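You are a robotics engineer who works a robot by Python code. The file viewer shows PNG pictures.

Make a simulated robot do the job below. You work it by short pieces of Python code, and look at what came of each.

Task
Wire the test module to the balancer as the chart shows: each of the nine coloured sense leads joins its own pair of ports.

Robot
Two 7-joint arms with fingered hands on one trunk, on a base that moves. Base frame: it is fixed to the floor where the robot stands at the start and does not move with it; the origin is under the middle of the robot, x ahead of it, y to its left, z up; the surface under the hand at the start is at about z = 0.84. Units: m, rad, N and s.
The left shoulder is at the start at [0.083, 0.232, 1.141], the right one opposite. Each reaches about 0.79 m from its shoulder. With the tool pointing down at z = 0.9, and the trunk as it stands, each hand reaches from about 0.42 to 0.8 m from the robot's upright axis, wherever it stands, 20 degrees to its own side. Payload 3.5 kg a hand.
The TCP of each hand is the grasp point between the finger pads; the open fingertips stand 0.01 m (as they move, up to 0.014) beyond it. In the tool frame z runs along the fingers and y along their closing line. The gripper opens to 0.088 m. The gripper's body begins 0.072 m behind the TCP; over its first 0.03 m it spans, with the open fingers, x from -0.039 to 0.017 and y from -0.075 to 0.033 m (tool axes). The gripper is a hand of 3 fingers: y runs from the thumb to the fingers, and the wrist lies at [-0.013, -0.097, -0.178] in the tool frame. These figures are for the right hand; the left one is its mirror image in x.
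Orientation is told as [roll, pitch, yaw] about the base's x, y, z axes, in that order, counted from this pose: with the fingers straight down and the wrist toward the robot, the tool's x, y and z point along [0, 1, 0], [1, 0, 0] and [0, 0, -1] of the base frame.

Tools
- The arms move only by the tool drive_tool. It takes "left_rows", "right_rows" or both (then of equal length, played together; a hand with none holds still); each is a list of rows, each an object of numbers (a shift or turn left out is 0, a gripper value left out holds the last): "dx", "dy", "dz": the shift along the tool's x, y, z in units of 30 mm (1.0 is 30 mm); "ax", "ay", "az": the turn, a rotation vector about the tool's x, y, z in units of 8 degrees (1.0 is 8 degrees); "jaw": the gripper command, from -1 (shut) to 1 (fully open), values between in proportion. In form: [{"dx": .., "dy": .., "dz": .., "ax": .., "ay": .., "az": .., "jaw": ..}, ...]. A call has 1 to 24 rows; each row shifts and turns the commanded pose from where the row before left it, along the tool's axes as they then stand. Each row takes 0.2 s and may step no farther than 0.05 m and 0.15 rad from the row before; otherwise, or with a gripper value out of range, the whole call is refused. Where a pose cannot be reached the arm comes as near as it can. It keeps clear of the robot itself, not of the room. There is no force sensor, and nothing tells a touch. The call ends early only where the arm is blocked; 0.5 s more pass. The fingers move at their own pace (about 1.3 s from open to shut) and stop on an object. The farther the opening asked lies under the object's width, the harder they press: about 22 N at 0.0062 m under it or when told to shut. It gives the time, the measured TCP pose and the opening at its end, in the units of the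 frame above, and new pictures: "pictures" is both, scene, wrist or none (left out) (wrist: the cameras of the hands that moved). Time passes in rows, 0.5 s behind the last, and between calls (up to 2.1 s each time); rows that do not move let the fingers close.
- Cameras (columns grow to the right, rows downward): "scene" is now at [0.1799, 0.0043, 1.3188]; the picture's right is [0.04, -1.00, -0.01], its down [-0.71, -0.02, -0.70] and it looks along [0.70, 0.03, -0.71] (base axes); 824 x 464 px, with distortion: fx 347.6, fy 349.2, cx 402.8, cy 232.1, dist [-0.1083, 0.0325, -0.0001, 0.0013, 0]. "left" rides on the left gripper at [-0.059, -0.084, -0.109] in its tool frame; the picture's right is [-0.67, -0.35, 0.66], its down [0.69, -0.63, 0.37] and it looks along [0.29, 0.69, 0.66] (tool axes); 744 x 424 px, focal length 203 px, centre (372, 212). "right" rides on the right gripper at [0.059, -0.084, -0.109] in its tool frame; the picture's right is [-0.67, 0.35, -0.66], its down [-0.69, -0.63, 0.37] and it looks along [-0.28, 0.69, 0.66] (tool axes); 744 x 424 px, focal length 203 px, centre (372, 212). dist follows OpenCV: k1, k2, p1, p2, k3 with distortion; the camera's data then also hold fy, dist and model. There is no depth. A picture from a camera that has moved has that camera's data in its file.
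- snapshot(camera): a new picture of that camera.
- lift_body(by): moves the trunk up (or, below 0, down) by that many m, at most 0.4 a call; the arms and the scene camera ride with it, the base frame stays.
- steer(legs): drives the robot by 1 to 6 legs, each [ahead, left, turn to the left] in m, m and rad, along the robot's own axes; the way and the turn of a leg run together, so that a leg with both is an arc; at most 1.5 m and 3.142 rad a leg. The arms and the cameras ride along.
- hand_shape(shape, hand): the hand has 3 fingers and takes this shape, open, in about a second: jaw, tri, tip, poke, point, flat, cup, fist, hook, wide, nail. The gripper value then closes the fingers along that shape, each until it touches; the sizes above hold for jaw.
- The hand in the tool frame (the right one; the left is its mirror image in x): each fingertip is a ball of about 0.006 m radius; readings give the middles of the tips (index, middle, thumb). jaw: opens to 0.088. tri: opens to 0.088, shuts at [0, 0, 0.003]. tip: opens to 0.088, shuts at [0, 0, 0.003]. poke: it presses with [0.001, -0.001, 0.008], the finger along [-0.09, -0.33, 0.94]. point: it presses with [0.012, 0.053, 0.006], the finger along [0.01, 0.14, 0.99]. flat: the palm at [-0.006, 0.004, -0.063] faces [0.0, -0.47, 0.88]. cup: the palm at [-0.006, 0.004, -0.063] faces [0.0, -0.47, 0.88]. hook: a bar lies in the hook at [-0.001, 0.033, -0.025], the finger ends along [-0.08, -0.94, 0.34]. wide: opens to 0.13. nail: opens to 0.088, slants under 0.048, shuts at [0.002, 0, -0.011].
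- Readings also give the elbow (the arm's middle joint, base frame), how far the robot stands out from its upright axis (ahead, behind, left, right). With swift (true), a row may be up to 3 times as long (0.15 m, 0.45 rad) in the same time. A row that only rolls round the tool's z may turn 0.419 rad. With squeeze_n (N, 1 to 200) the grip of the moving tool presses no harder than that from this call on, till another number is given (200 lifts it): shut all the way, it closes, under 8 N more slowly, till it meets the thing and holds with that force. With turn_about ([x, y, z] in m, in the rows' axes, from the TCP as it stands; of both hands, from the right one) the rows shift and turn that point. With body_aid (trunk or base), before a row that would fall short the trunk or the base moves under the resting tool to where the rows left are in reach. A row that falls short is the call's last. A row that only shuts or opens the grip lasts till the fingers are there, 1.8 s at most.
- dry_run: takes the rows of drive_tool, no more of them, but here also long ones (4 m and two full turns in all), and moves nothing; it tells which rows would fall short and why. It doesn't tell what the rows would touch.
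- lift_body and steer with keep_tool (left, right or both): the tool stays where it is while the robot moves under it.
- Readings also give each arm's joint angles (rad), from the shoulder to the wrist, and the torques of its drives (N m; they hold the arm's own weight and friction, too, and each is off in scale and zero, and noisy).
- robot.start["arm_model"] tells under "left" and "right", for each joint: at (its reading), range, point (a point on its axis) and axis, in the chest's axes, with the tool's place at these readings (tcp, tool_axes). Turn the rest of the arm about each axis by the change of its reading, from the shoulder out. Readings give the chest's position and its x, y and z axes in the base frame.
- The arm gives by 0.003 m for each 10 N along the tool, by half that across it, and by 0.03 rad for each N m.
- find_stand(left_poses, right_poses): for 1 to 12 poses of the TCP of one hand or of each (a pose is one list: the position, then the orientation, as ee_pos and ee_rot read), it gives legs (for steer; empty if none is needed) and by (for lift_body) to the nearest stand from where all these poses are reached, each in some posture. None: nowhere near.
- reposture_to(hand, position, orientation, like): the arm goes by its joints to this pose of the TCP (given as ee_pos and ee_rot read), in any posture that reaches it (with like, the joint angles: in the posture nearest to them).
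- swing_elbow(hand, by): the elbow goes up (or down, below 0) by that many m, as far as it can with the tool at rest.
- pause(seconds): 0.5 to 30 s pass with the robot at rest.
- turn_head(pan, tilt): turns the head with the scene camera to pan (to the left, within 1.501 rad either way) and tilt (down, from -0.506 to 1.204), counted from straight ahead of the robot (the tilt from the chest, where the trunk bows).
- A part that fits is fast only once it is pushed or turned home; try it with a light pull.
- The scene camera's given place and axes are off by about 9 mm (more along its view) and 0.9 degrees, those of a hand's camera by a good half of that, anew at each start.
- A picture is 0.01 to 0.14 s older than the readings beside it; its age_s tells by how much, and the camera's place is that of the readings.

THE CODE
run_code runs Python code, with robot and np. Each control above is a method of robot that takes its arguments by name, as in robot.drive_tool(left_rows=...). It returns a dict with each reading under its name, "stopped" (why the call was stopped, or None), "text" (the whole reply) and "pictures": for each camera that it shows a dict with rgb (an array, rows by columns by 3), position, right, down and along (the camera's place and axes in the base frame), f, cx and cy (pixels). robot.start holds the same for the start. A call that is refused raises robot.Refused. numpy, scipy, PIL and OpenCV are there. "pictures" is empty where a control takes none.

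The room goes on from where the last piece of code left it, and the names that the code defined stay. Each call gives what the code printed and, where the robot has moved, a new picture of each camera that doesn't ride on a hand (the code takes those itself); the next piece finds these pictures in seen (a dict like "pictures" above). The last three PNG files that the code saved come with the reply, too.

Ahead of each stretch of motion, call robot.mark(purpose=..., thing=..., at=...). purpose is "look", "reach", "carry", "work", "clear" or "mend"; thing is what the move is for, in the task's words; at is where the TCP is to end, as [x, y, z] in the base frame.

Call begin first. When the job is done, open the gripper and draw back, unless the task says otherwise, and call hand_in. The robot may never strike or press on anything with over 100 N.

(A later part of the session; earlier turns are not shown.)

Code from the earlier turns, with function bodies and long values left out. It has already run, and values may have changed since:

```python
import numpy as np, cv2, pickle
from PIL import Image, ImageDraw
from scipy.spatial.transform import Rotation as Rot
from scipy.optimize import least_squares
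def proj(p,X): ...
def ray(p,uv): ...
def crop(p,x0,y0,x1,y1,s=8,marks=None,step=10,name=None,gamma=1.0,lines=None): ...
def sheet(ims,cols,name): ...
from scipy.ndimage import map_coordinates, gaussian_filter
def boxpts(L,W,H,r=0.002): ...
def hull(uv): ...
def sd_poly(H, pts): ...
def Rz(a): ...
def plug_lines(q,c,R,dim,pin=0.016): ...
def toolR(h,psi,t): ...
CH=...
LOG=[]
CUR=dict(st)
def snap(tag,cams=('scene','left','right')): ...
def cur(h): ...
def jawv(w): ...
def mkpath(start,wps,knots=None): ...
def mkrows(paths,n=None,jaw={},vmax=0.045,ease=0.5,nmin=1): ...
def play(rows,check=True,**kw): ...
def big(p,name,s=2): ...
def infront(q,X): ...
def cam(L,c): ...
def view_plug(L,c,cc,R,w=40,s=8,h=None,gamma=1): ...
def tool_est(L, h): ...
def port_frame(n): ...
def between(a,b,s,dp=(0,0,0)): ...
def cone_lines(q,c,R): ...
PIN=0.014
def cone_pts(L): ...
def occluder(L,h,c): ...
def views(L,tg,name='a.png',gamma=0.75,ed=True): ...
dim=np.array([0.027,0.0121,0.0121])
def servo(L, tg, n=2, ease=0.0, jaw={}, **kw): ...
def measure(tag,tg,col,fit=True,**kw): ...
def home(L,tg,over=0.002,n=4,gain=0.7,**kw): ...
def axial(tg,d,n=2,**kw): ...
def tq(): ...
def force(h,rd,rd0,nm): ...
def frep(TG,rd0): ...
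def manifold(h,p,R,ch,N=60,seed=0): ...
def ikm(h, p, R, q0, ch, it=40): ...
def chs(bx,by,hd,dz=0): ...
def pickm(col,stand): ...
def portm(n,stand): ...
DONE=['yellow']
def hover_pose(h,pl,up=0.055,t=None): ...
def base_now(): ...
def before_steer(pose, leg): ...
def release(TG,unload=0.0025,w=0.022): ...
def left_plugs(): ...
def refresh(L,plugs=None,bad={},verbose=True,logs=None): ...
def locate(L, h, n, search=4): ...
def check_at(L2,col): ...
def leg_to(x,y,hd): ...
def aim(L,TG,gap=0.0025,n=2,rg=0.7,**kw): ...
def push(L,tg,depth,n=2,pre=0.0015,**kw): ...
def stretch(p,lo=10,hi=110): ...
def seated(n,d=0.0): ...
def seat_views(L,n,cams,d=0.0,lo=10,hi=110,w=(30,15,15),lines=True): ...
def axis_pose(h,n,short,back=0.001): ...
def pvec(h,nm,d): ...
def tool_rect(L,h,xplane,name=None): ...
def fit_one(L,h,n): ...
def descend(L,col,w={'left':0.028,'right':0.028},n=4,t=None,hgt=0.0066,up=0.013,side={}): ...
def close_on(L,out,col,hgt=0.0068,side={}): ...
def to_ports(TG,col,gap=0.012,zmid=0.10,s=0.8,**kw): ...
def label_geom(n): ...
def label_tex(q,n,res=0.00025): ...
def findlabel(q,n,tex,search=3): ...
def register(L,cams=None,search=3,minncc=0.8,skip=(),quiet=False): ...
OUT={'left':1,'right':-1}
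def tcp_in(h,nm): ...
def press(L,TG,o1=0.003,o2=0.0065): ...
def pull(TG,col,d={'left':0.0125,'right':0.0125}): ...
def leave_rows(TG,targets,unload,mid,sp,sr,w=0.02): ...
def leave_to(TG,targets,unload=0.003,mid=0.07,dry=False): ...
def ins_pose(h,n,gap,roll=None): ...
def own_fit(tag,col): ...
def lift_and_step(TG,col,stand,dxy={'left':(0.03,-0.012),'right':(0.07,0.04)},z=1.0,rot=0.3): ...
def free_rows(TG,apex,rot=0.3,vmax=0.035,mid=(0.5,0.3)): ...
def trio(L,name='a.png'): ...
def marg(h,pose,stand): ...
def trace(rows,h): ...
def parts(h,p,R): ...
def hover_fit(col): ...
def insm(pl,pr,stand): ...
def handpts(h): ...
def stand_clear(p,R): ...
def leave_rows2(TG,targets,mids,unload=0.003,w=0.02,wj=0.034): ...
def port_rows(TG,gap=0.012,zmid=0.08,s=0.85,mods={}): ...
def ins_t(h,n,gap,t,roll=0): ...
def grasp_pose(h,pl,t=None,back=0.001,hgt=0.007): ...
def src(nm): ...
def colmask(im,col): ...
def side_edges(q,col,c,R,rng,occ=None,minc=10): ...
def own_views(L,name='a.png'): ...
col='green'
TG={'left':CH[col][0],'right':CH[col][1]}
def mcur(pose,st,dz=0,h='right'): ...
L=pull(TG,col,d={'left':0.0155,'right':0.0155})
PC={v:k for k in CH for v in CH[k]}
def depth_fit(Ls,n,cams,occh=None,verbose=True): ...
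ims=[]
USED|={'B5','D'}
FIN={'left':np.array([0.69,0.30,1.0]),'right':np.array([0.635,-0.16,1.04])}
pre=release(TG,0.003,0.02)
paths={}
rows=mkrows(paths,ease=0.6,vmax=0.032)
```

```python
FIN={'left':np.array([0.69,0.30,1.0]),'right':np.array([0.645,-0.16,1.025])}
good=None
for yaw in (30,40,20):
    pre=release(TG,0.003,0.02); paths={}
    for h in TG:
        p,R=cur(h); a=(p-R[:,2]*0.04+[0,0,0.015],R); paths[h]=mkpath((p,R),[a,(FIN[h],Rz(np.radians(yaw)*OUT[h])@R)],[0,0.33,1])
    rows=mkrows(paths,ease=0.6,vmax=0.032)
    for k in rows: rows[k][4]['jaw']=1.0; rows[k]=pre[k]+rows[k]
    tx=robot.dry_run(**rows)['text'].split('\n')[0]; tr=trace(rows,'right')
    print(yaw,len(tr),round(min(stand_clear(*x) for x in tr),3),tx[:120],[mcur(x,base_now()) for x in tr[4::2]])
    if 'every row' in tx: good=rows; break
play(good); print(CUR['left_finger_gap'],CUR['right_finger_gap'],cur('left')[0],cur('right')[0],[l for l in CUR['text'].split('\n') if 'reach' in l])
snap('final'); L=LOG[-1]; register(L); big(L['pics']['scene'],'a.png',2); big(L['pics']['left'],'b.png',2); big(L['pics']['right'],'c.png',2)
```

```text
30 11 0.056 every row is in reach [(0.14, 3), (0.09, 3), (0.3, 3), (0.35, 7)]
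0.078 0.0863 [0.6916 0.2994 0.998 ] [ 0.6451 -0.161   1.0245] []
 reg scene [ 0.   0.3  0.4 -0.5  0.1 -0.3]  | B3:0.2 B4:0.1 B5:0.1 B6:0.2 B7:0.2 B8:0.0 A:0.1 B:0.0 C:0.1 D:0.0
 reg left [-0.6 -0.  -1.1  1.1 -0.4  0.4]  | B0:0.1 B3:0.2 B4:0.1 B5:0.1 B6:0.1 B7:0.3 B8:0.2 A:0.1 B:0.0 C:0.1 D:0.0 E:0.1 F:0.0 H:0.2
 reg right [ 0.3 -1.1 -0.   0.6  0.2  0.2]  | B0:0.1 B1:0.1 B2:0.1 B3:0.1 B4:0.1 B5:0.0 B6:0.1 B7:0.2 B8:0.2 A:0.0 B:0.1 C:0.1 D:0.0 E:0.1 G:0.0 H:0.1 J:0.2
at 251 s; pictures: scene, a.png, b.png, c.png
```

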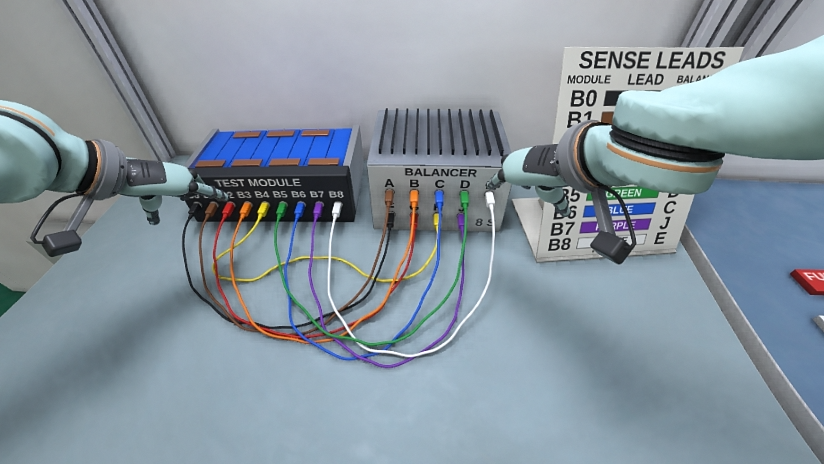

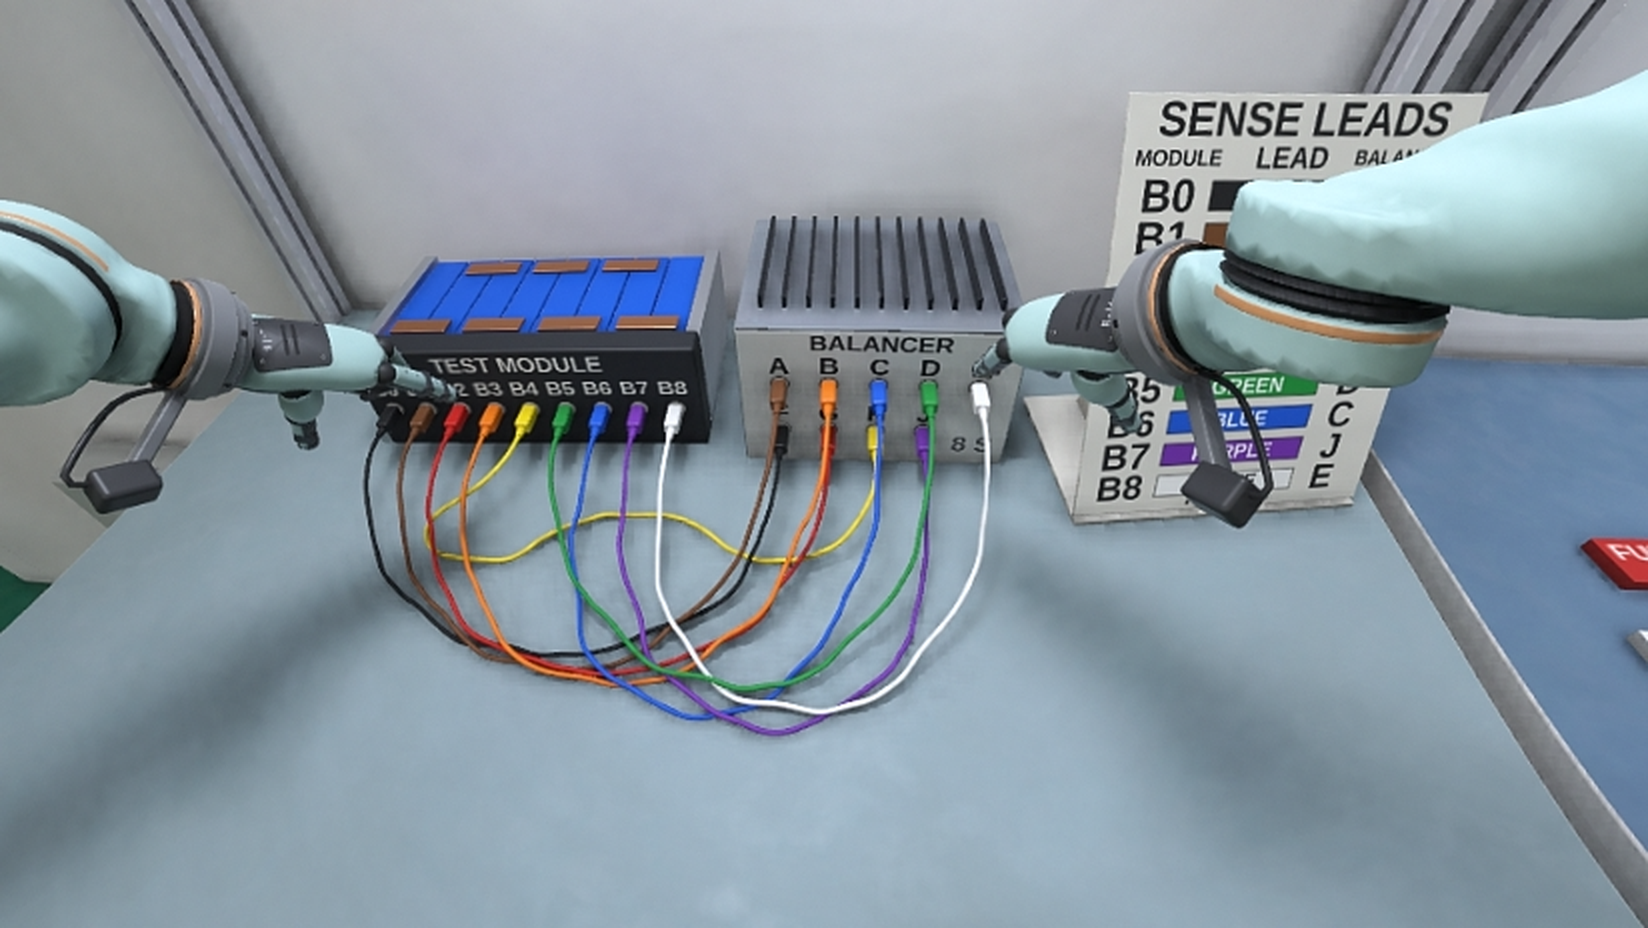

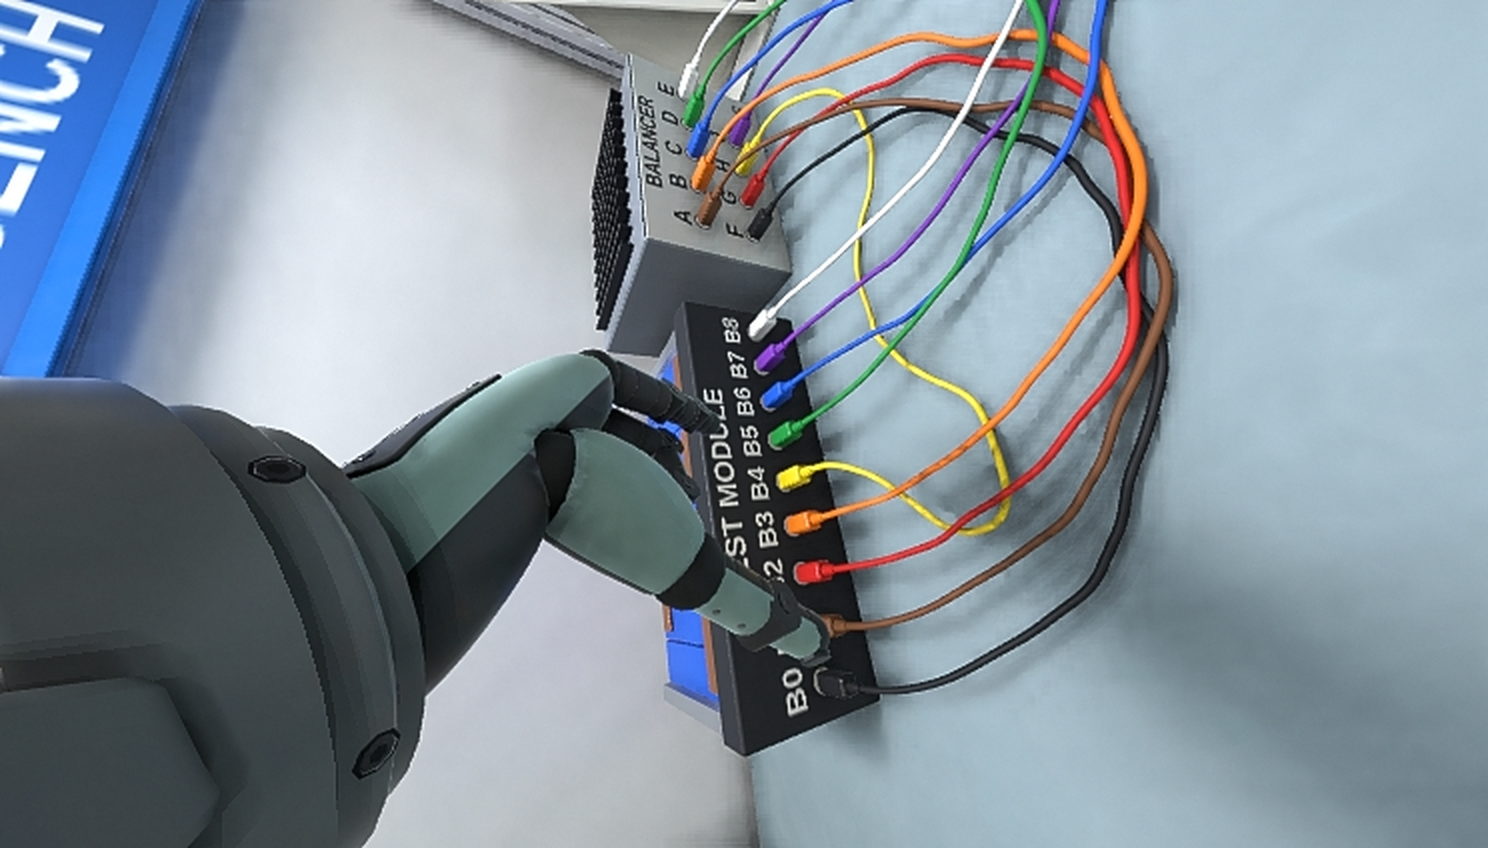

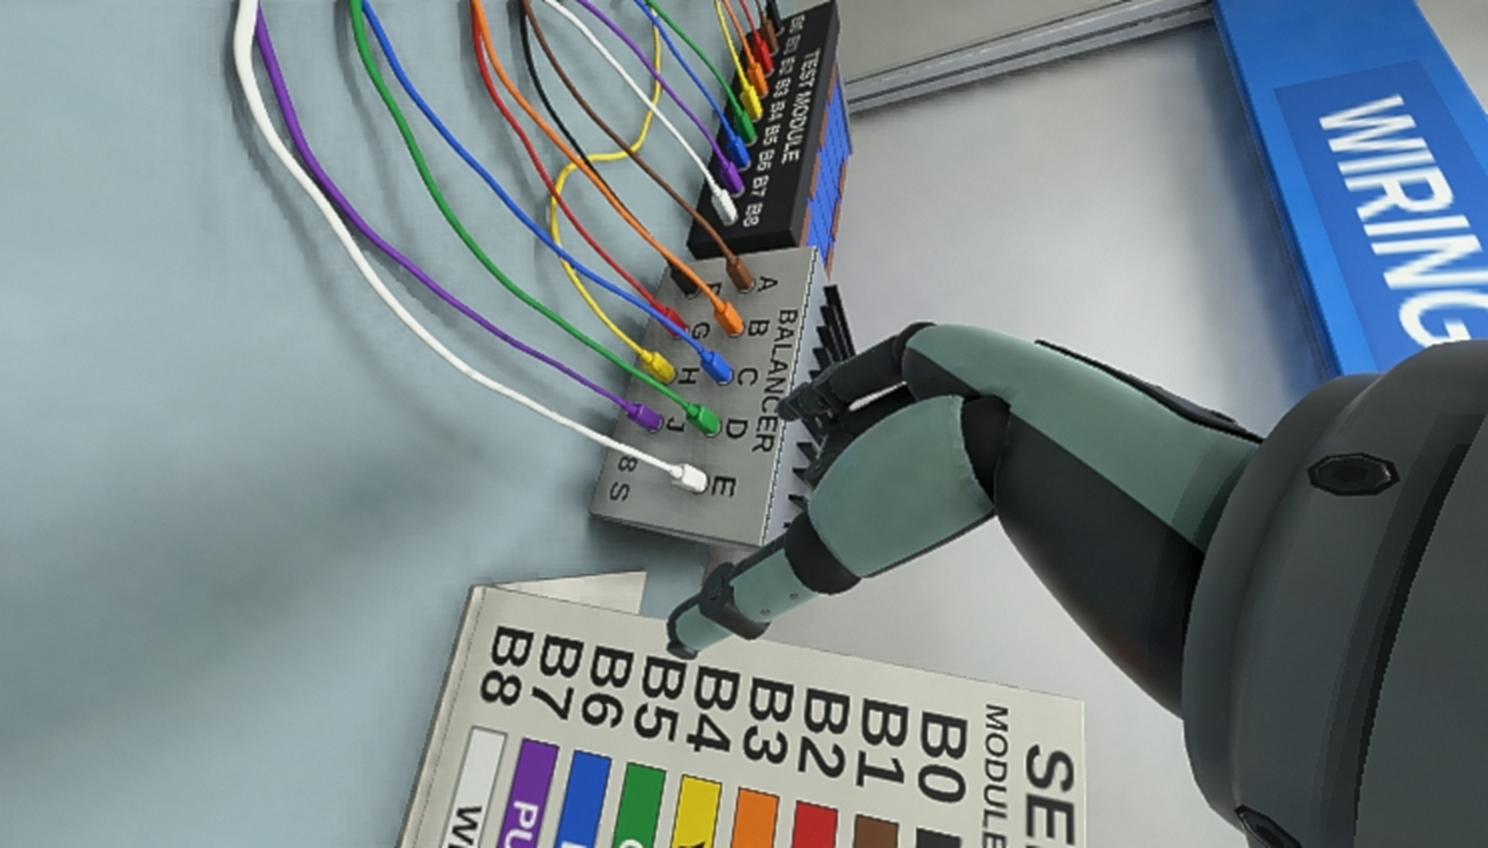

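```python
ims=[]
for n in ['B%d'%i for i in range(9)]+list('ABCDEFGHJ'):
    depth_fit([L],n,['scene','left','right'])
for grp,cn,nm in((['B%d'%i for i in range(9)],'left','a.png'),(list('ABCDEFGHJ'),'right','b.png'),(list('ABCDEFGHJ'),'left','c.png')):
    ims=[]
    for n in grp:
        cc,R=seated(n); q=cam(L,cn); u,v=proj(q,cc)[0]; I=crop(q,u-18,v-15,u+18,v+15,11,lines=plug_lines(q,cc,R,dim,PIN)[:1],gamma=0.65,step=0); ImageDraw.Draw(I).text((4,4),n,fill=(255,255,0)); ims.append(I)
    sheet(ims,5,nm)
print(CH)
```

```text
B0 black out mm 1.64 +-0.33 ang [-5.4  0.9  1.5] [46, 76, 72]
B1 brown out mm 1.46 +-0.34 ang [1.5 0.3 0.2] [63, 39, 57]
B2 red out mm 1.02 +-0.34 ang [-5.9  0.6  0.2] [63, 77, 56]
B3 orange out mm 0.04 +-0.37 ang [1.9 0.8 0.3] [62, 70, 60]
B4 yellow out mm 0.54 +-0.28 ang [ 6.4 -0.4 -1.2] [62, 66, 74]
B5 green out mm -0.58 +-0.41 ang [ 5.3 -1.1  0.4] [61, 65, 58]
B6 blue out mm 1.20 +-0.30 ang [ 4.9 -0.4 -0.1] [61, 66, 70]
B7 purple out mm 1.77 +-0.28 ang [3.7 0.2 0.3] [60, 67, 72]
B8 white out mm 0.26 +-0.40 ang [ 3.6  1.1 -0.5] [60, 66, 70]
A brown out mm 0.87 +-0.26 ang [-6.9 -0.3 -0.1] [64, 78, 72]
B orange out mm 0.70 +-0.22 ang [-3.3 -0.2  0.2] [65, 79, 75]
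C blue out mm 0.82 +-0.27 ang [-4.2 -0.7 -0.2] [67, 75, 73]
D green out mm 1.06 +-0.27 ang [ 1.  -1.1 -1. ] [67, 73, 74]
E white out mm 0.30 +-0.33 ang [-4.3  0.5  0.1] [66, 69, 71]
F black out mm 1.05 +-0.27 ang [ 2.9 -0.3  0.1] [62, 72, 76]
G red out mm 0.44 +-0.35 ang [ 5.2  0.4 -0.1] [28, 72, 32]
H yellow out mm 0.96 +-0.26 ang [-6.1  0.9 -0.6] [40, 64, 74]
J purple out mm 0.38 +-0.32 ang [-3.   1.   0.3] [48, 46, 73]
{'black': ('B0', 'F'), 'brown': ('B1', 'A'), 'red': ('B2', 'G'), 'orange': ('B3', 'B'), 'yellow': ('B4', 'H'), 'green': ('B5', 'D'), 'blue': ('B6', 'C'), 'purple': ('B7', 'J'), 'white': ('B8', 'E')}
at 251 s; pictures: a.png, b.png, c.png
```

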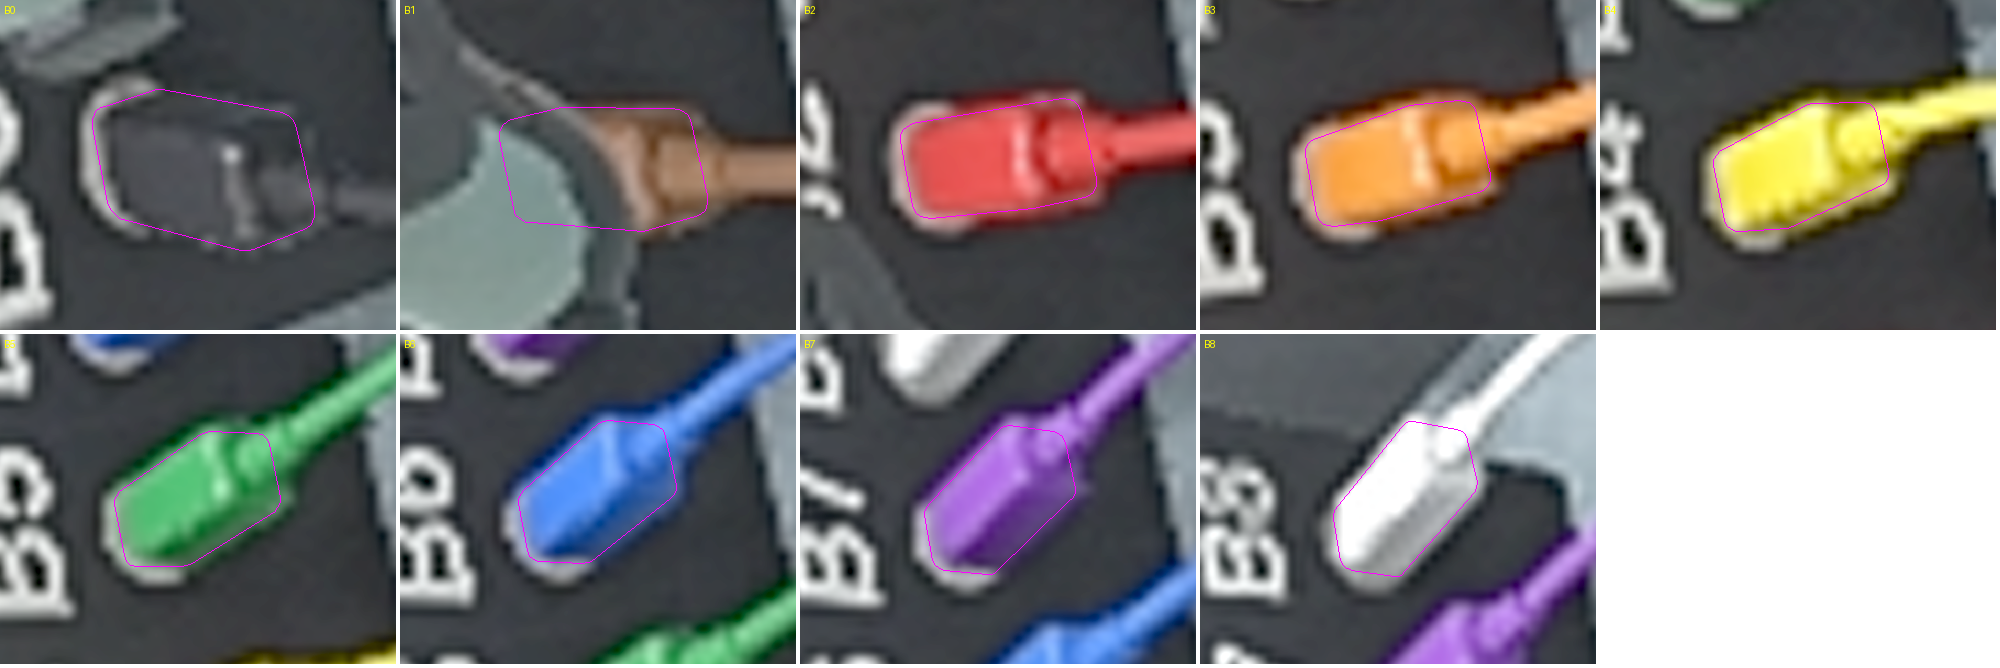

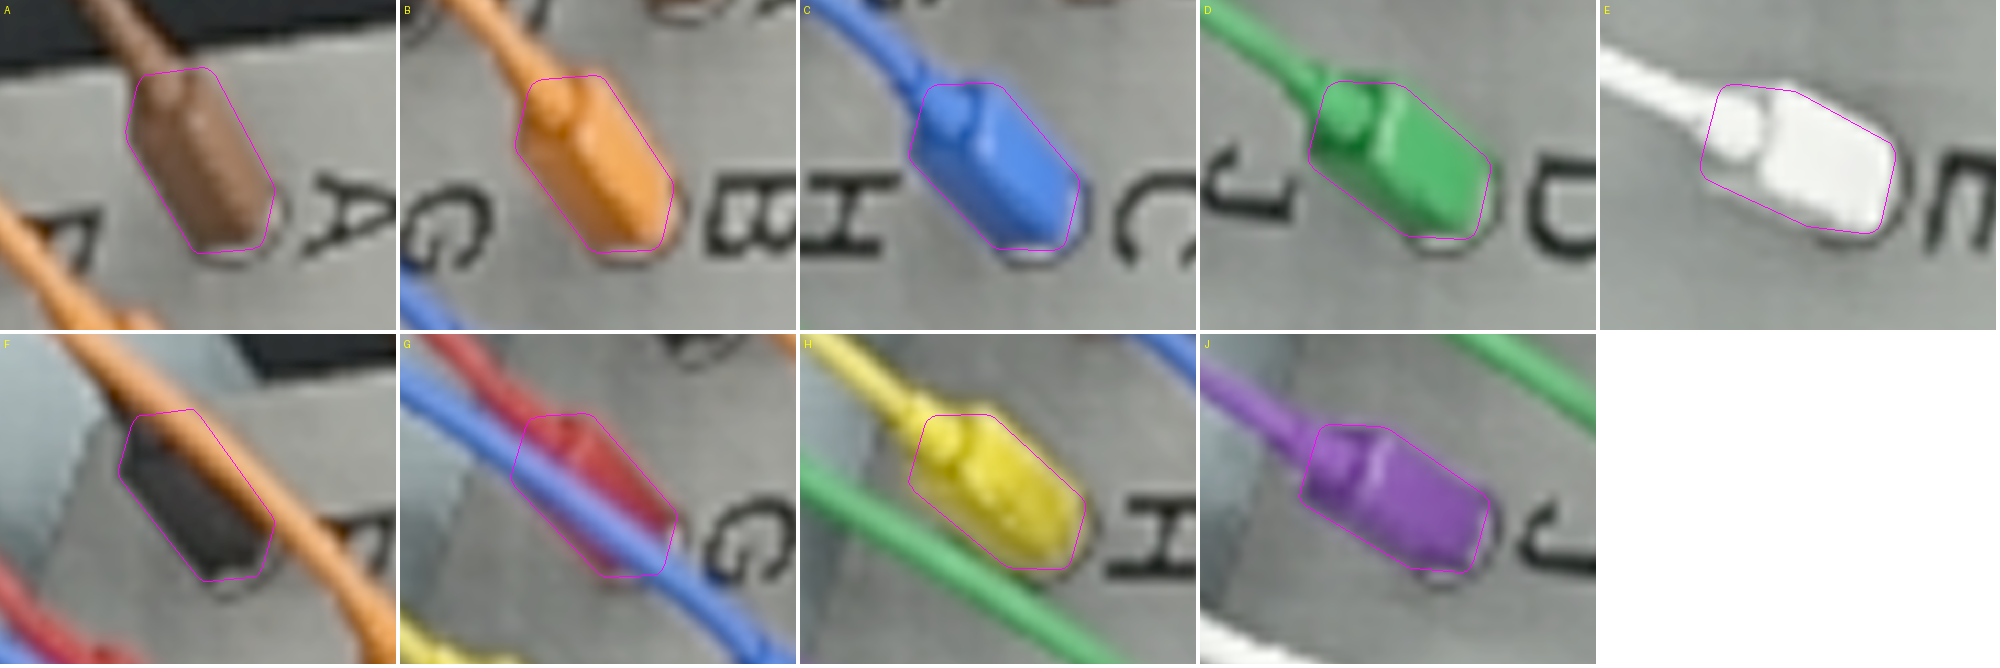

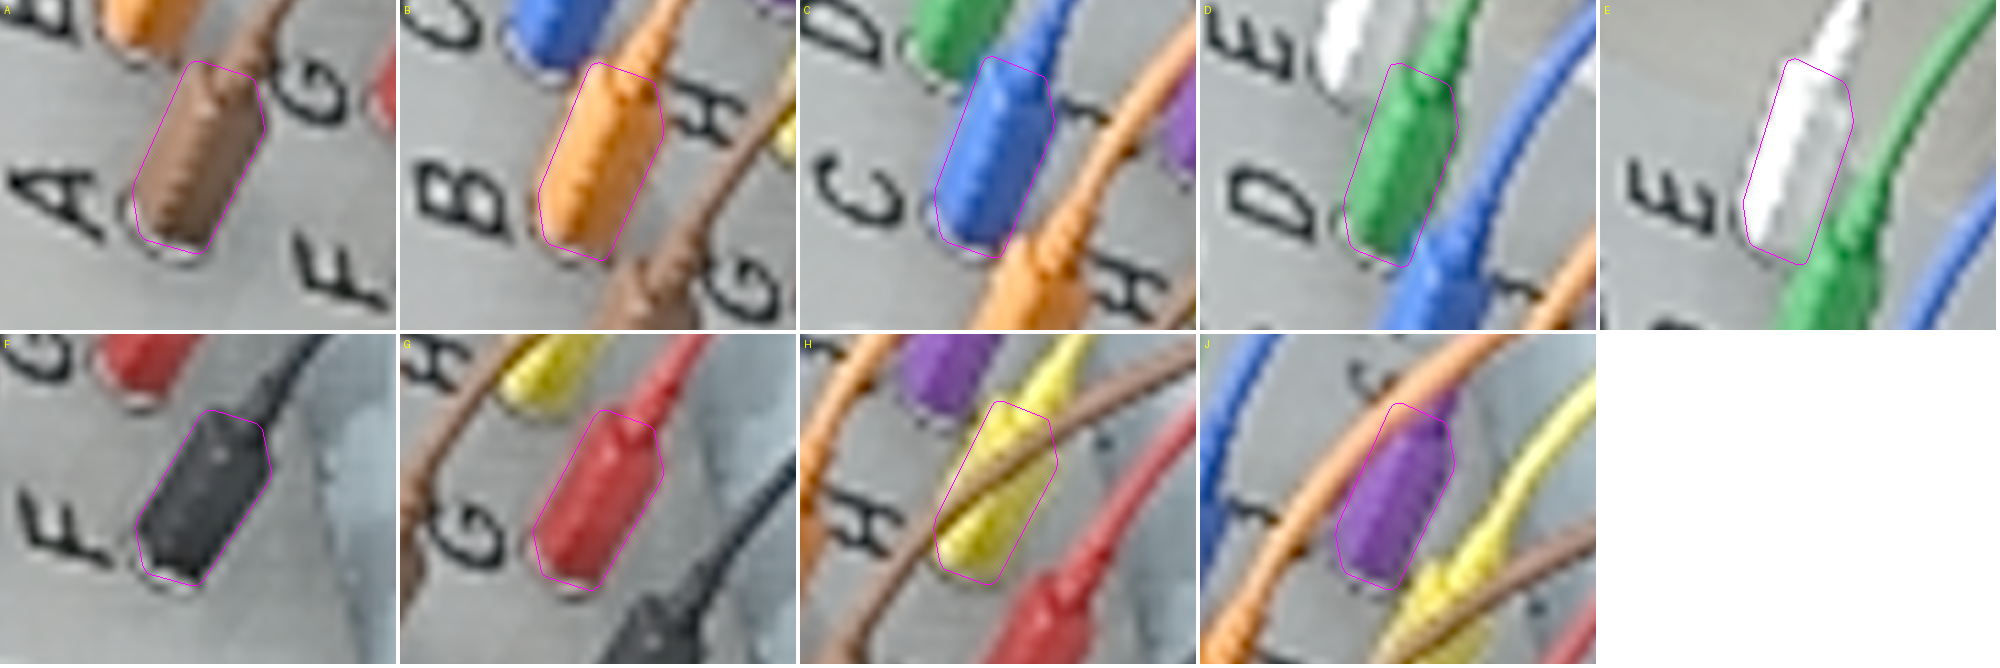

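```python
byt={x['tag']:x for x in LOG}
chk={'B0':['near red','in red'],'B1':['near red','in red'],'B2':['near orange','in orange'],'B3':['near4 green','in green'],'B4':['near4 green','in green'],'B6':['near purple','in purple'],'B7':['near white','in white']}
ims=[]
for n,tg in chk.items():
    Ls=[byt[t] for t in tg if t in byt]; depth_fit(Ls,n,['left'])
    cc,R=seated(n); q=cam(Ls[0],'left'); u,v=proj(q,cc)[0]; I=crop(q,u-32,v-32,u+32,v+32,7,lines=plug_lines(q,cc,R,dim,PIN)[:1],gamma=0.65,step=0); ImageDraw.Draw(I).text((4,4),n,fill=(255,255,0)); ims.append(I)
depth_fit([byt['near4 green'],byt['in green']],'E',['right'])
cc,R=seated('E'); q=cam(byt['in green'],'right'); u,v=proj(q,cc)[0]; ims.append(crop(q,u-32,v-32,u+32,v+32,7,lines=plug_lines(q,cc,R,dim,PIN)[:1],gamma=0.9,step=0))
sheet(ims,4,'a.png')
```

```text
B0 black out mm 1.24 +-0.40 ang [ 5.9 -0.1  1.3] [203, 215]
B1 brown out mm 2.13 +-0.39 ang [ 2.2 -0.5  0.9] [158, 177]
B2 red out mm 2.08 +-0.40 ang [ 3.1 -1.7  0.4] [177, 187]
B3 orange out mm 2.22 +-0.39 ang [ 8.2 -1.4  0.3] [220, 229]
B4 yellow out mm 2.26 +-0.39 ang [ 5.7 -1.1 -0.3] [180, 186]
B6 blue out mm 2.36 +-0.44 ang [ 3.5 -2.3  0.1] [174, 181]
B7 purple out mm 3.48 +-0.42 ang [ 4.  -1.6  0.4] [175, 186]
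E white out mm 2.55 +-0.38 ang [-4.9 -0.8  0.3] [167, 189]
at 251 s; pictures: a.png
```

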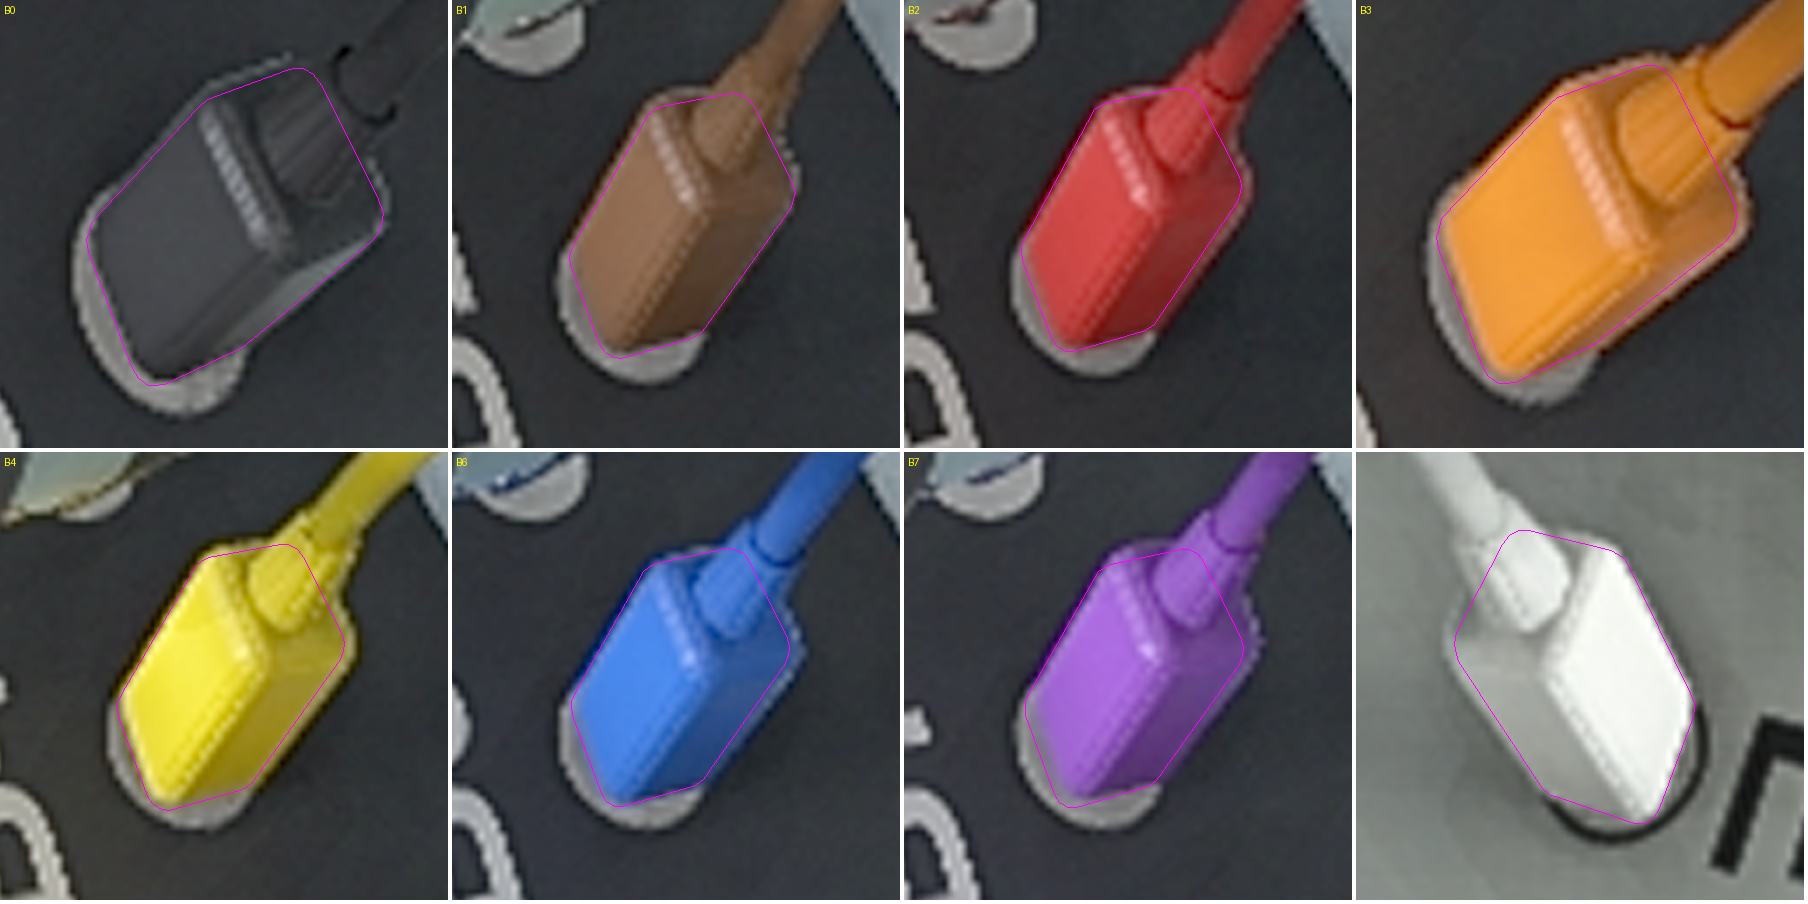

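```python
import time
def sdf_plug(P):
    d=np.abs(P)-(np.array(dim)/2-0.0016); sb=np.linalg.norm(np.maximum(d,0),axis=-1)+np.minimum(d.max(-1),0)-0.0016
    a=-P[...,0]-0.0135; rr=np.hypot(P[...,1],P[...,2]); sc=np.maximum(rr-np.interp(a,[0,0.010,0.0101,0.02],[0.0038,0.0026,0.002,0.002]),np.maximum(-a-0.001,a-0.016))
    return sb,sc
def synth_depth(Lx,cn,n,verbose=True,show=False):
    q=cam(Lx,cn); c,Rn=port_frame(n); cc0,_=seated(n)
    if not infront(q,c): return None
    th=np.linspace(0,2*np.pi,24); ringp=c+0.0088*(np.cos(th)[:,None]*Rn[:,1]+np.sin(th)[:,None]*Rn[:,2])
    H=hull(np.vstack([proj(q,boxpts(*dim)@Rn.T+cc0-Rn[:,0]*0.001),proj(q,ringp)])); lo=np.floor(H.min(0)-4).astype(int); hi=np.ceil(H.max(0)+4).astype(int)
    if (lo<0).any() or hi[0]>=q['rgb'].shape[1] or hi[1]>=q['rgb'].shape[0]: return None
    W_,H_=hi-lo; ss=4 if W_*H_<1200 else 2
    XX,YY=np.meshgrid(lo[0]+(np.arange(W_*ss)+0.5)/ss-0.5,lo[1]+(np.arange(H_*ss)+0.5)/ss-0.5); Dr=ray(q,np.c_[XX.ravel(),YY.ravel()]); Dr/=np.linalg.norm(Dr,axis=1)[:,None]
    xx,yy=np.meshgrid(np.arange(lo[0],hi[0]),np.arange(lo[1],hi[1])); mask=(sd_poly(H,np.c_[xx.ravel(),yy.ravel()])<1.2)
    img=q['rgb'][lo[1]:hi[1],lo[0]:hi[0]].astype(np.float32); ycc=cv2.cvtColor(img/255,cv2.COLOR_RGB2YCrCb).reshape(-1,3)[mask]*255
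    dist=np.linalg.norm(c-q['position']); px=dist/q['f']/ss*0.8
    def basis(x):
        o=q['position']+q['right']*x[4]+q['down']*x[5]; R=Rn@Rot.from_rotvec(x[1:4]).as_matrix(); cc=c-R[:,0]*(0.0135+x[0])
        t=((c-o)@Rn[:,0])/(Dr@Rn[:,0]); r=np.linalg.norm(o+Dr*t[:,None]-c,axis=1); st=lambda v:np.clip(0.5-v/px,0,1)
        ol=R.T@(o-cc); Dl=Dr@R; tt=np.full(len(Dr),np.linalg.norm(ol)-0.036); mn=np.full(len(Dr),1.); tb=tt.copy(); tmax=np.linalg.norm(ol)+0.02
        for it in range(28):
            sb,sc=sdf_plug(ol+Dl*tt[:,None]); s=np.minimum(sb,sc); k=(s<mn)&(mn>px*0.02); tb=np.where(k,tt,tb); mn=np.where(k,s,mn); tt=np.minimum(tt+np.maximum(s,2e-4*(s>px*0.02)),tmax)
        al=np.clip(1-mn/px,0,1); Pp=ol+Dl*tb[:,None]; sb,sc=sdf_plug(Pp); isb=(sb<=sc)*1.
        d=np.maximum(np.abs(Pp)-(np.array(dim)/2-0.0016),1e-9)*np.sign(Pp); nb=d/np.linalg.norm(d,axis=1)[:,None]; nc=Pp[:,1:]/np.maximum(np.hypot(Pp[:,1],Pp[:,2]),1e-6)[:,None]
        bg=1-al; F=[bg,bg*st(r-0.008)] if len(n)==2 else [bg,bg*st(r-0.0073),bg*st(r-0.0083)]
        pb=al*isb; pc=al*(1-isb); F+=[pb,pb*nb[:,0],pb*nb[:,1],pb*nb[:,2],pb*nb[:,0]*nb[:,2],pb*nb[:,1]*nb[:,2],pb*nb[:,0]*nb[:,1],pc,pc*nc[:,0],pc*nc[:,1]]
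        F=np.stack(F,1).reshape(H_,ss,W_,ss,-1).mean((1,3))
        return [gaussian_filter(F,(s_,s_,0)).reshape(W_*H_,-1)[mask] for s_ in(0.5,1.1)]
    wts=np.ones(mask.sum())
    def res(x):
        A1,A2=basis(x); r=[]
        for A,k,sg in((A1,0,10.),(A2,1,7.),(A2,2,7.)):
            Aw=A*wts[:,None]; co=np.linalg.solve(Aw.T@Aw+1e-3*np.eye(A.shape[1]),Aw.T@(ycc[:,k]*wts)); r.append((A@co-ycc[:,k])/sg)
        return np.array(r)
    sg=np.array([0.004,np.radians(6),np.radians(0.7),np.radians(0.7),0.0006,0.0006]); hs=np.array([2e-4,0.02,0.008,0.008,1.5e-4,1.5e-4]); x=np.array([0.0005,0,0,0,0,0.])
    for it in range(6):
        r0=res(x); wts=1/np.sqrt(1+(r0**2).sum(0)/4); r0=(res(x)*wts).ravel()
        J=np.stack([((res(x+hs*e)*wts).ravel()-r0)/hs[i] for i,e in enumerate(np.eye(6))],1); Hs=J.T@J+np.diag(1/sg**2); x=x-np.linalg.solve(Hs,J.T@r0+x/sg**2)
    sd=np.sqrt(np.linalg.inv(Hs)[0,0])
    if verbose: print('  %s %-5s %-12s out %.2f +-%.2f'%(n,cn,Lx['tag'],x[0]*1000,sd*1000),'ang',np.round(np.degrees(x[1:4]),1),'shift',np.round(x[4:]*1000,1),'rms %.2f'%np.sqrt((r0**2).mean()))
    return x[0],sd
t0=time.time()
for n,tg in chk.items(): synth_depth(byt[tg[0]],'left',n)
synth_depth(byt['near4 green'],'right','E'); print(time.time()-t0)
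for n in ['B%d'%i for i in range(9)]: synth_depth(L,'left',n)
print(time.time()-t0)
```

```text
B0 left  near red     out 1.58 +-0.07 ang [0.8 1.7 1.1] shift [-0.1 -0.4] rms 0.39
  B1 left  near red     out 2.48 +-0.12 ang [ 0.1  2.3 -0.6] shift [-0.  -0.3] rms 0.38
  B2 left  near orange  out 2.06 +-0.09 ang [-0.   1.  -1.8] shift [-0.2 -0.3] rms 0.44
  B3 left  near4 green  out 1.50 +-0.06 ang [ 3.1  0.8 -0.4] shift [-0.3  0.3] rms 0.50
  B4 left  near4 green  out 1.45 +-0.06 ang [-0.   0.2 -1.5] shift [-0.3  0.2] rms 0.54
  B6 left  near purple  out 2.14 +-0.10 ang [-0.8  0.3 -2. ] shift [-0.  -0.2] rms 0.44
  B7 left  near white   out 3.44 +-0.10 ang [-0.4  1.4 -1.9] shift [-0.4 -0.1] rms 0.43
  E right near4 green  out 0.75 +-0.04 ang [-0.2 -1.3  0.9] shift [0.1 0.3] rms 0.51
24.670255184173584
  B0 left  final        out 0.79 +-0.16 ang [-1.   0.3  1.2] shift [-0.3 -0.2] rms 0.42
  B1 left  final        out 3.41 +-0.16 ang [3.6 0.6 1.7] shift [ 1.2 -0.4] rms 0.75
  B2 left  final        out 1.09 +-0.18 ang [1.2 0.5 0.1] shift [-0.1  0.1] rms 0.46
  B3 left  final        out 0.97 +-0.18 ang [ 3.3  0.3 -0.3] shift [-0. -0.] rms 0.47
  B4 left  final        out 1.55 +-0.13 ang [ 3.7  0.3 -1. ] shift [ 0.  -0.2] rms 0.58
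  B5 left  final        out 1.05 +-0.20 ang [ 2.4 -0.5 -0.1] shift [-0.2 -0. ] rms 0.46
  B6 left  final        out 1.11 +-0.21 ang [ 2.3 -0.2 -0.6] shift [0.1 0. ] rms 0.45
  B7 left  final        out 1.35 +-0.15 ang [ 3.5 -0.5 -0.1] shift [-0.   0.1] rms 0.43
  B8 left  final        out 1.14 +-0.14 ang [ 1.1 -0.7 -0. ] shift [0.1 0.2] rms 0.59
48.66541004180908
at 251 s; pictures: none, as the robot has not moved
```

```python
for t in('pre white','in white','home white','pull white'):
    for n in('B6','B7'): synth_depth(byt[t],'left',n)
for t in('carry white','carry green','pull green','final'):
    if 'lb' not in byt[t]: register(byt[t],quiet=True)
    for n in('B6','B7','B8'): 
        if not(t=='carry white' and n=='B8'): synth_depth(byt[t],'scene',n)
for n in('B5','B6','B7','B8'): synth_depth(L,'right',n)
```

```text
B6 left  pre white    out 2.61 +-0.07 ang [ 4.   0.9 -0.5] shift [-0.4 -0.1] rms 0.55
  B7 left  pre white    out 3.35 +-0.10 ang [ 0.4  1.  -1.7] shift [-0.3 -0. ] rms 0.45
  B6 left  in white     out 1.88 +-0.07 ang [2.7 0.5 0.1] shift [-0.6 -0.5] rms 0.48
  B7 left  in white     out 2.56 +-0.11 ang [-0.2  0.3 -1.1] shift [-0.5 -0.3] rms 0.40
  B6 left  home white   out 1.71 +-0.08 ang [ 3.3  1.5 -1.1] shift [-0.3 -0.1] rms 0.47
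  B7 left  home white   out 3.07 +-0.14 ang [-0.1  3.9 -3.7] shift [-0.2 -0. ] rms 0.44
  B6 left  pull white   out 1.63 +-0.08 ang [ 3.2  0.6 -0.9] shift [-0.3 -0.1] rms 0.45
  B7 left  pull white   out 2.69 +-0.14 ang [-1.1  1.9 -2.3] shift [-0.2  0. ] rms 0.42
  B6 scene carry white  out 1.86 +-0.23 ang [1.1 0.2 0.7] shift [-0.1  0.1] rms 0.30
  B7 scene carry white  out 2.04 +-0.21 ang [4.5 1.1 1.2] shift [-0.   0.2] rms 0.38
  B6 scene carry green  out 1.62 +-0.28 ang [2.2 0.8 0.4] shift [-0.1 -0.2] rms 0.35
  B7 scene carry green  out 2.61 +-0.25 ang [4.5 0.4 0.9] shift [ 0. -0.] rms 0.32
  B8 scene carry green  out 1.92 +-0.09 ang [ 2.5  0.4 -0.6] shift [-0.2  0.1] rms 0.46
  B6 scene pull green   out 1.04 +-0.26 ang [2.  0.9 0.2] shift [-0.2 -0.4] rms 0.30
  B7 scene pull green   out 2.82 +-0.17 ang [ 0.9 -0.   0.7] shift [-0.1  0. ] rms 0.33
  B8 scene pull green   out 1.62 +-0.12 ang [ 4.9  1.2 -0.1] shift [ 0.1 -0.2] rms 0.44
  B6 scene final        out 1.57 +-0.23 ang [2.2 0.4 1.1] shift [-0.  -0.1] rms 0.34
  B7 scene final        out 2.64 +-0.32 ang [2.4 0.5 1. ] shift [0.1 0.2] rms 0.32
  B8 scene final        out 1.89 +-0.12 ang [ 3.8  0.2 -0.2] shift [-0.1  0.1] rms 0.45
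  B5 right final        out 0.33 +-0.27 ang [ 6.4 -1.5  0.1] shift [ 0.2 -0.2] rms 0.60
  B6 right final        out 0.38 +-0.22 ang [ 4.5 -0.8  0.4] shift [0.2 0.2] rms 0.48
  B7 right final        out 1.02 +-0.28 ang [ 6.1 -1.  -0.5] shift [0.1 0.1] rms 0.46
  B8 right final        out 2.79 +-0.14 ang [10.1  0.4  1.3] shift [-0.5  0.1] rms 0.50
at 251 s; pictures: none, as the robot has not moved
```

```python
if 'lb' not in byt['after white']: register(byt['after white'],quiet=True)
def agg(n,vs):
    o=[synth_depth(byt[t],c,n,verbose=False) for t,c in vs]; print(n,PC[n],' '.join('%s/%s %s'%(t,c[0],'-' if v is None else '%.1f'%(v[0]*1000)) for (t,c),v in zip(vs,o)))
for n in 'ABCDEFGHJ': agg(n,[('final','left'),('final','right'),('final','scene')])
for n in ['B%d'%i for i in range(9)]: agg(n,[('final','scene'),('carry green','scene'),('after white','left')] if n!='B5' else [('final','scene')])
```

```text
A brown final/l 0.5 final/r 0.3 final/s 1.6
B orange final/l 0.3 final/r 0.0 final/s 0.6
C blue final/l 0.2 final/r 0.6 final/s 1.0
D green final/l 0.1 final/r 1.0 final/s 1.6
E white final/l 0.1 final/r 0.6 final/s 0.5
F black final/l 0.6 final/r 1.3 final/s 1.2
G red final/l 0.1 final/r 1.0 final/s 0.1
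H yellow final/l 0.8 final/r 1.2 final/s 0.7
J purple final/l 0.3 final/r 0.7 final/s 0.5
B0 black final/s 0.8 carry green/s 0.6 after white/l 1.4
B1 brown final/s 0.4 carry green/s 1.8 after white/l -0.4
B2 red final/s 1.2 carry green/s 1.2 after white/l 0.5
B3 orange final/s 1.7 carry green/s 1.7 after white/l 0.7
B4 yellow final/s 1.8 carry green/s 2.4 after white/l 2.1
B5 green final/s 1.3
B6 blue final/s 1.6 carry green/s 1.6 after white/l 2.0
B7 purple final/s 2.6 carry green/s 2.6 after white/l 2.8
B8 white final/s 1.9 carry green/s 1.9 after white/l 0.9
at 251 s; pictures: none, as the robot has not moved
```

```python
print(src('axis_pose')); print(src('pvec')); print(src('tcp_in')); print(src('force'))
TG={'left':'B7'}; col='purple'
c,Rn=port_frame('B7'); Rg=Rn@toolR('left',0.0,np.radians(34))
pg=c-Rn[:,0]*(0.0135+0.001+0.0015)+[0,0,0.0003]-Rg@[0,0,0.003]
pa=pg-Rg[:,2]*0.022
p,R=cur('left'); m=(pa-Rg[:,2]*0.04+[0,0.008,0.0],between((p,R),(pa,Rg),0.85)[1])
rows=mkrows({'left':mkpath((p,R),[m,(pa,Rg)],[0,0.68,1])},jaw={'left':jawv(0.022)},ease=0.6,vmax=0.035)
print(len(rows['left_rows']),robot.dry_run(**rows)['text'].split('\n')[0],[np.round(x[0],3).tolist() for x in trace(rows,'left')],mcur((pg,Rg),base_now(),h='left'))
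```

```text
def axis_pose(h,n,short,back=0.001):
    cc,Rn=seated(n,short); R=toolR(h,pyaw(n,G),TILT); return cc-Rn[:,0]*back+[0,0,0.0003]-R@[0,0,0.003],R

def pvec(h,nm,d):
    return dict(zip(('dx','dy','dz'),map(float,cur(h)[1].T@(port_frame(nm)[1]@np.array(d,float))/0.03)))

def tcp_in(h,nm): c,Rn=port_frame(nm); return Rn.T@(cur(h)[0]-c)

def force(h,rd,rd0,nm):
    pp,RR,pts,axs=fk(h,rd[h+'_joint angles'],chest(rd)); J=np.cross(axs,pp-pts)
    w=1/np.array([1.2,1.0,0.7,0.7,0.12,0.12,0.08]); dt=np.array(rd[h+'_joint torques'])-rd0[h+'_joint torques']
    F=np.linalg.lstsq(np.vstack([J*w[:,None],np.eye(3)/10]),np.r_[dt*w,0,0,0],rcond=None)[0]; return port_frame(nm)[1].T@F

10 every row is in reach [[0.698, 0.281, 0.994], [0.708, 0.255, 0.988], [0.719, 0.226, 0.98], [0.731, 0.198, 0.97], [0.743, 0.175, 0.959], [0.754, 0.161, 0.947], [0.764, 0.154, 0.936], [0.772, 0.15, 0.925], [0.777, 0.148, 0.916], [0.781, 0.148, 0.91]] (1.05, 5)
at 253 s; pictures: scene
```

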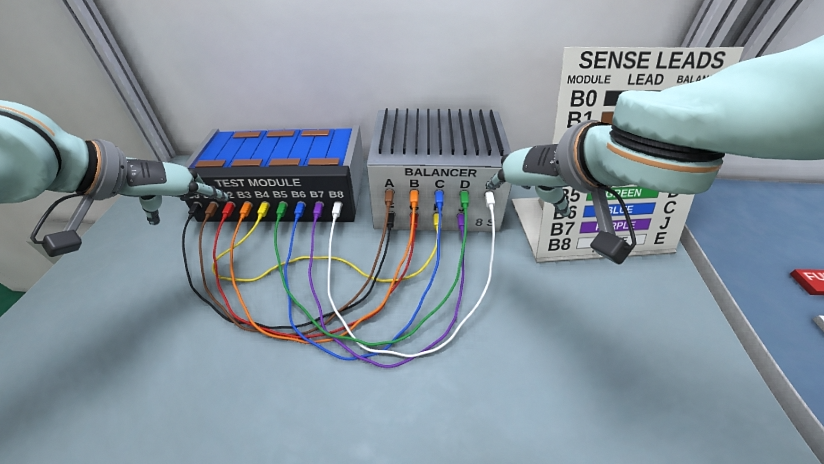

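```python
robot.mark(purpose='mend',thing='purple plug at B7, about 1 mm short: grip it again',at=[float(v) for v in pg])
play(rows); snap('above B7'); L=LOG[-1]; register(L,search=4)
p,R=tool_est(L,'left'); print('err',np.round(Rn.T@(p-pa)*1000,1),np.round(np.degrees(Rot.from_matrix(R@Rg.T).as_rotvec()),2),CUR['left_finger_gap'],CUR['left_fingertips'])
for n in('B5','B6','B7'): synth_depth(L,'left',n)
q=cam(L,'left'); sheet([view_plug(L,'left',*seated('B7',0.001),70,7,'left',0.7)],1,'a.png')
```

```text
reg scene [ 0.  -0.   0.1  0.2 -0.1  0.4]  | B8:0.2 A:0.1 B:0.0 C:0.0 D:0.0
 reg left [-0.6 -0.2 -1.5  0.7 -0.2  0.4]  | B5:0.1 B6:0.2 B:0.0 C:0.1 D:0.0 E:0.1 F:0.1 G:0.0 H:0.1
 reg right [ 0.  -1.1  0.   0.3  0.2  0.6]  | B0:0.1 B7:0.2 B8:0.3 A:0.0 B:0.1 C:0.1 D:0.0 E:0.1 G:0.1 H:0.2 J:0.2
err [-0.2  0.7  2. ] [ 0.04 -0.22  0.2 ] 0.0222 [[0.0, 0.0174, 0.0038], [0.0075, -0.0039, -0.0389], [0.0003, -0.018, 0.0019]]
  B5 left  above B7     out 2.87 +-0.08 ang [3.1 1.1 0. ] shift [0.  0.1] rms 0.48
  B6 left  above B7     out 1.71 +-0.11 ang [-1.1  0.5 -1. ] shift [-0.   0.1] rms 0.43
  B7 left  above B7     out 4.21 +-0.28 ang [-1.2  1.5 -2.7] shift [-0.1  0.2] rms 0.60
at 256 s; pictures: scene, a.png
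```

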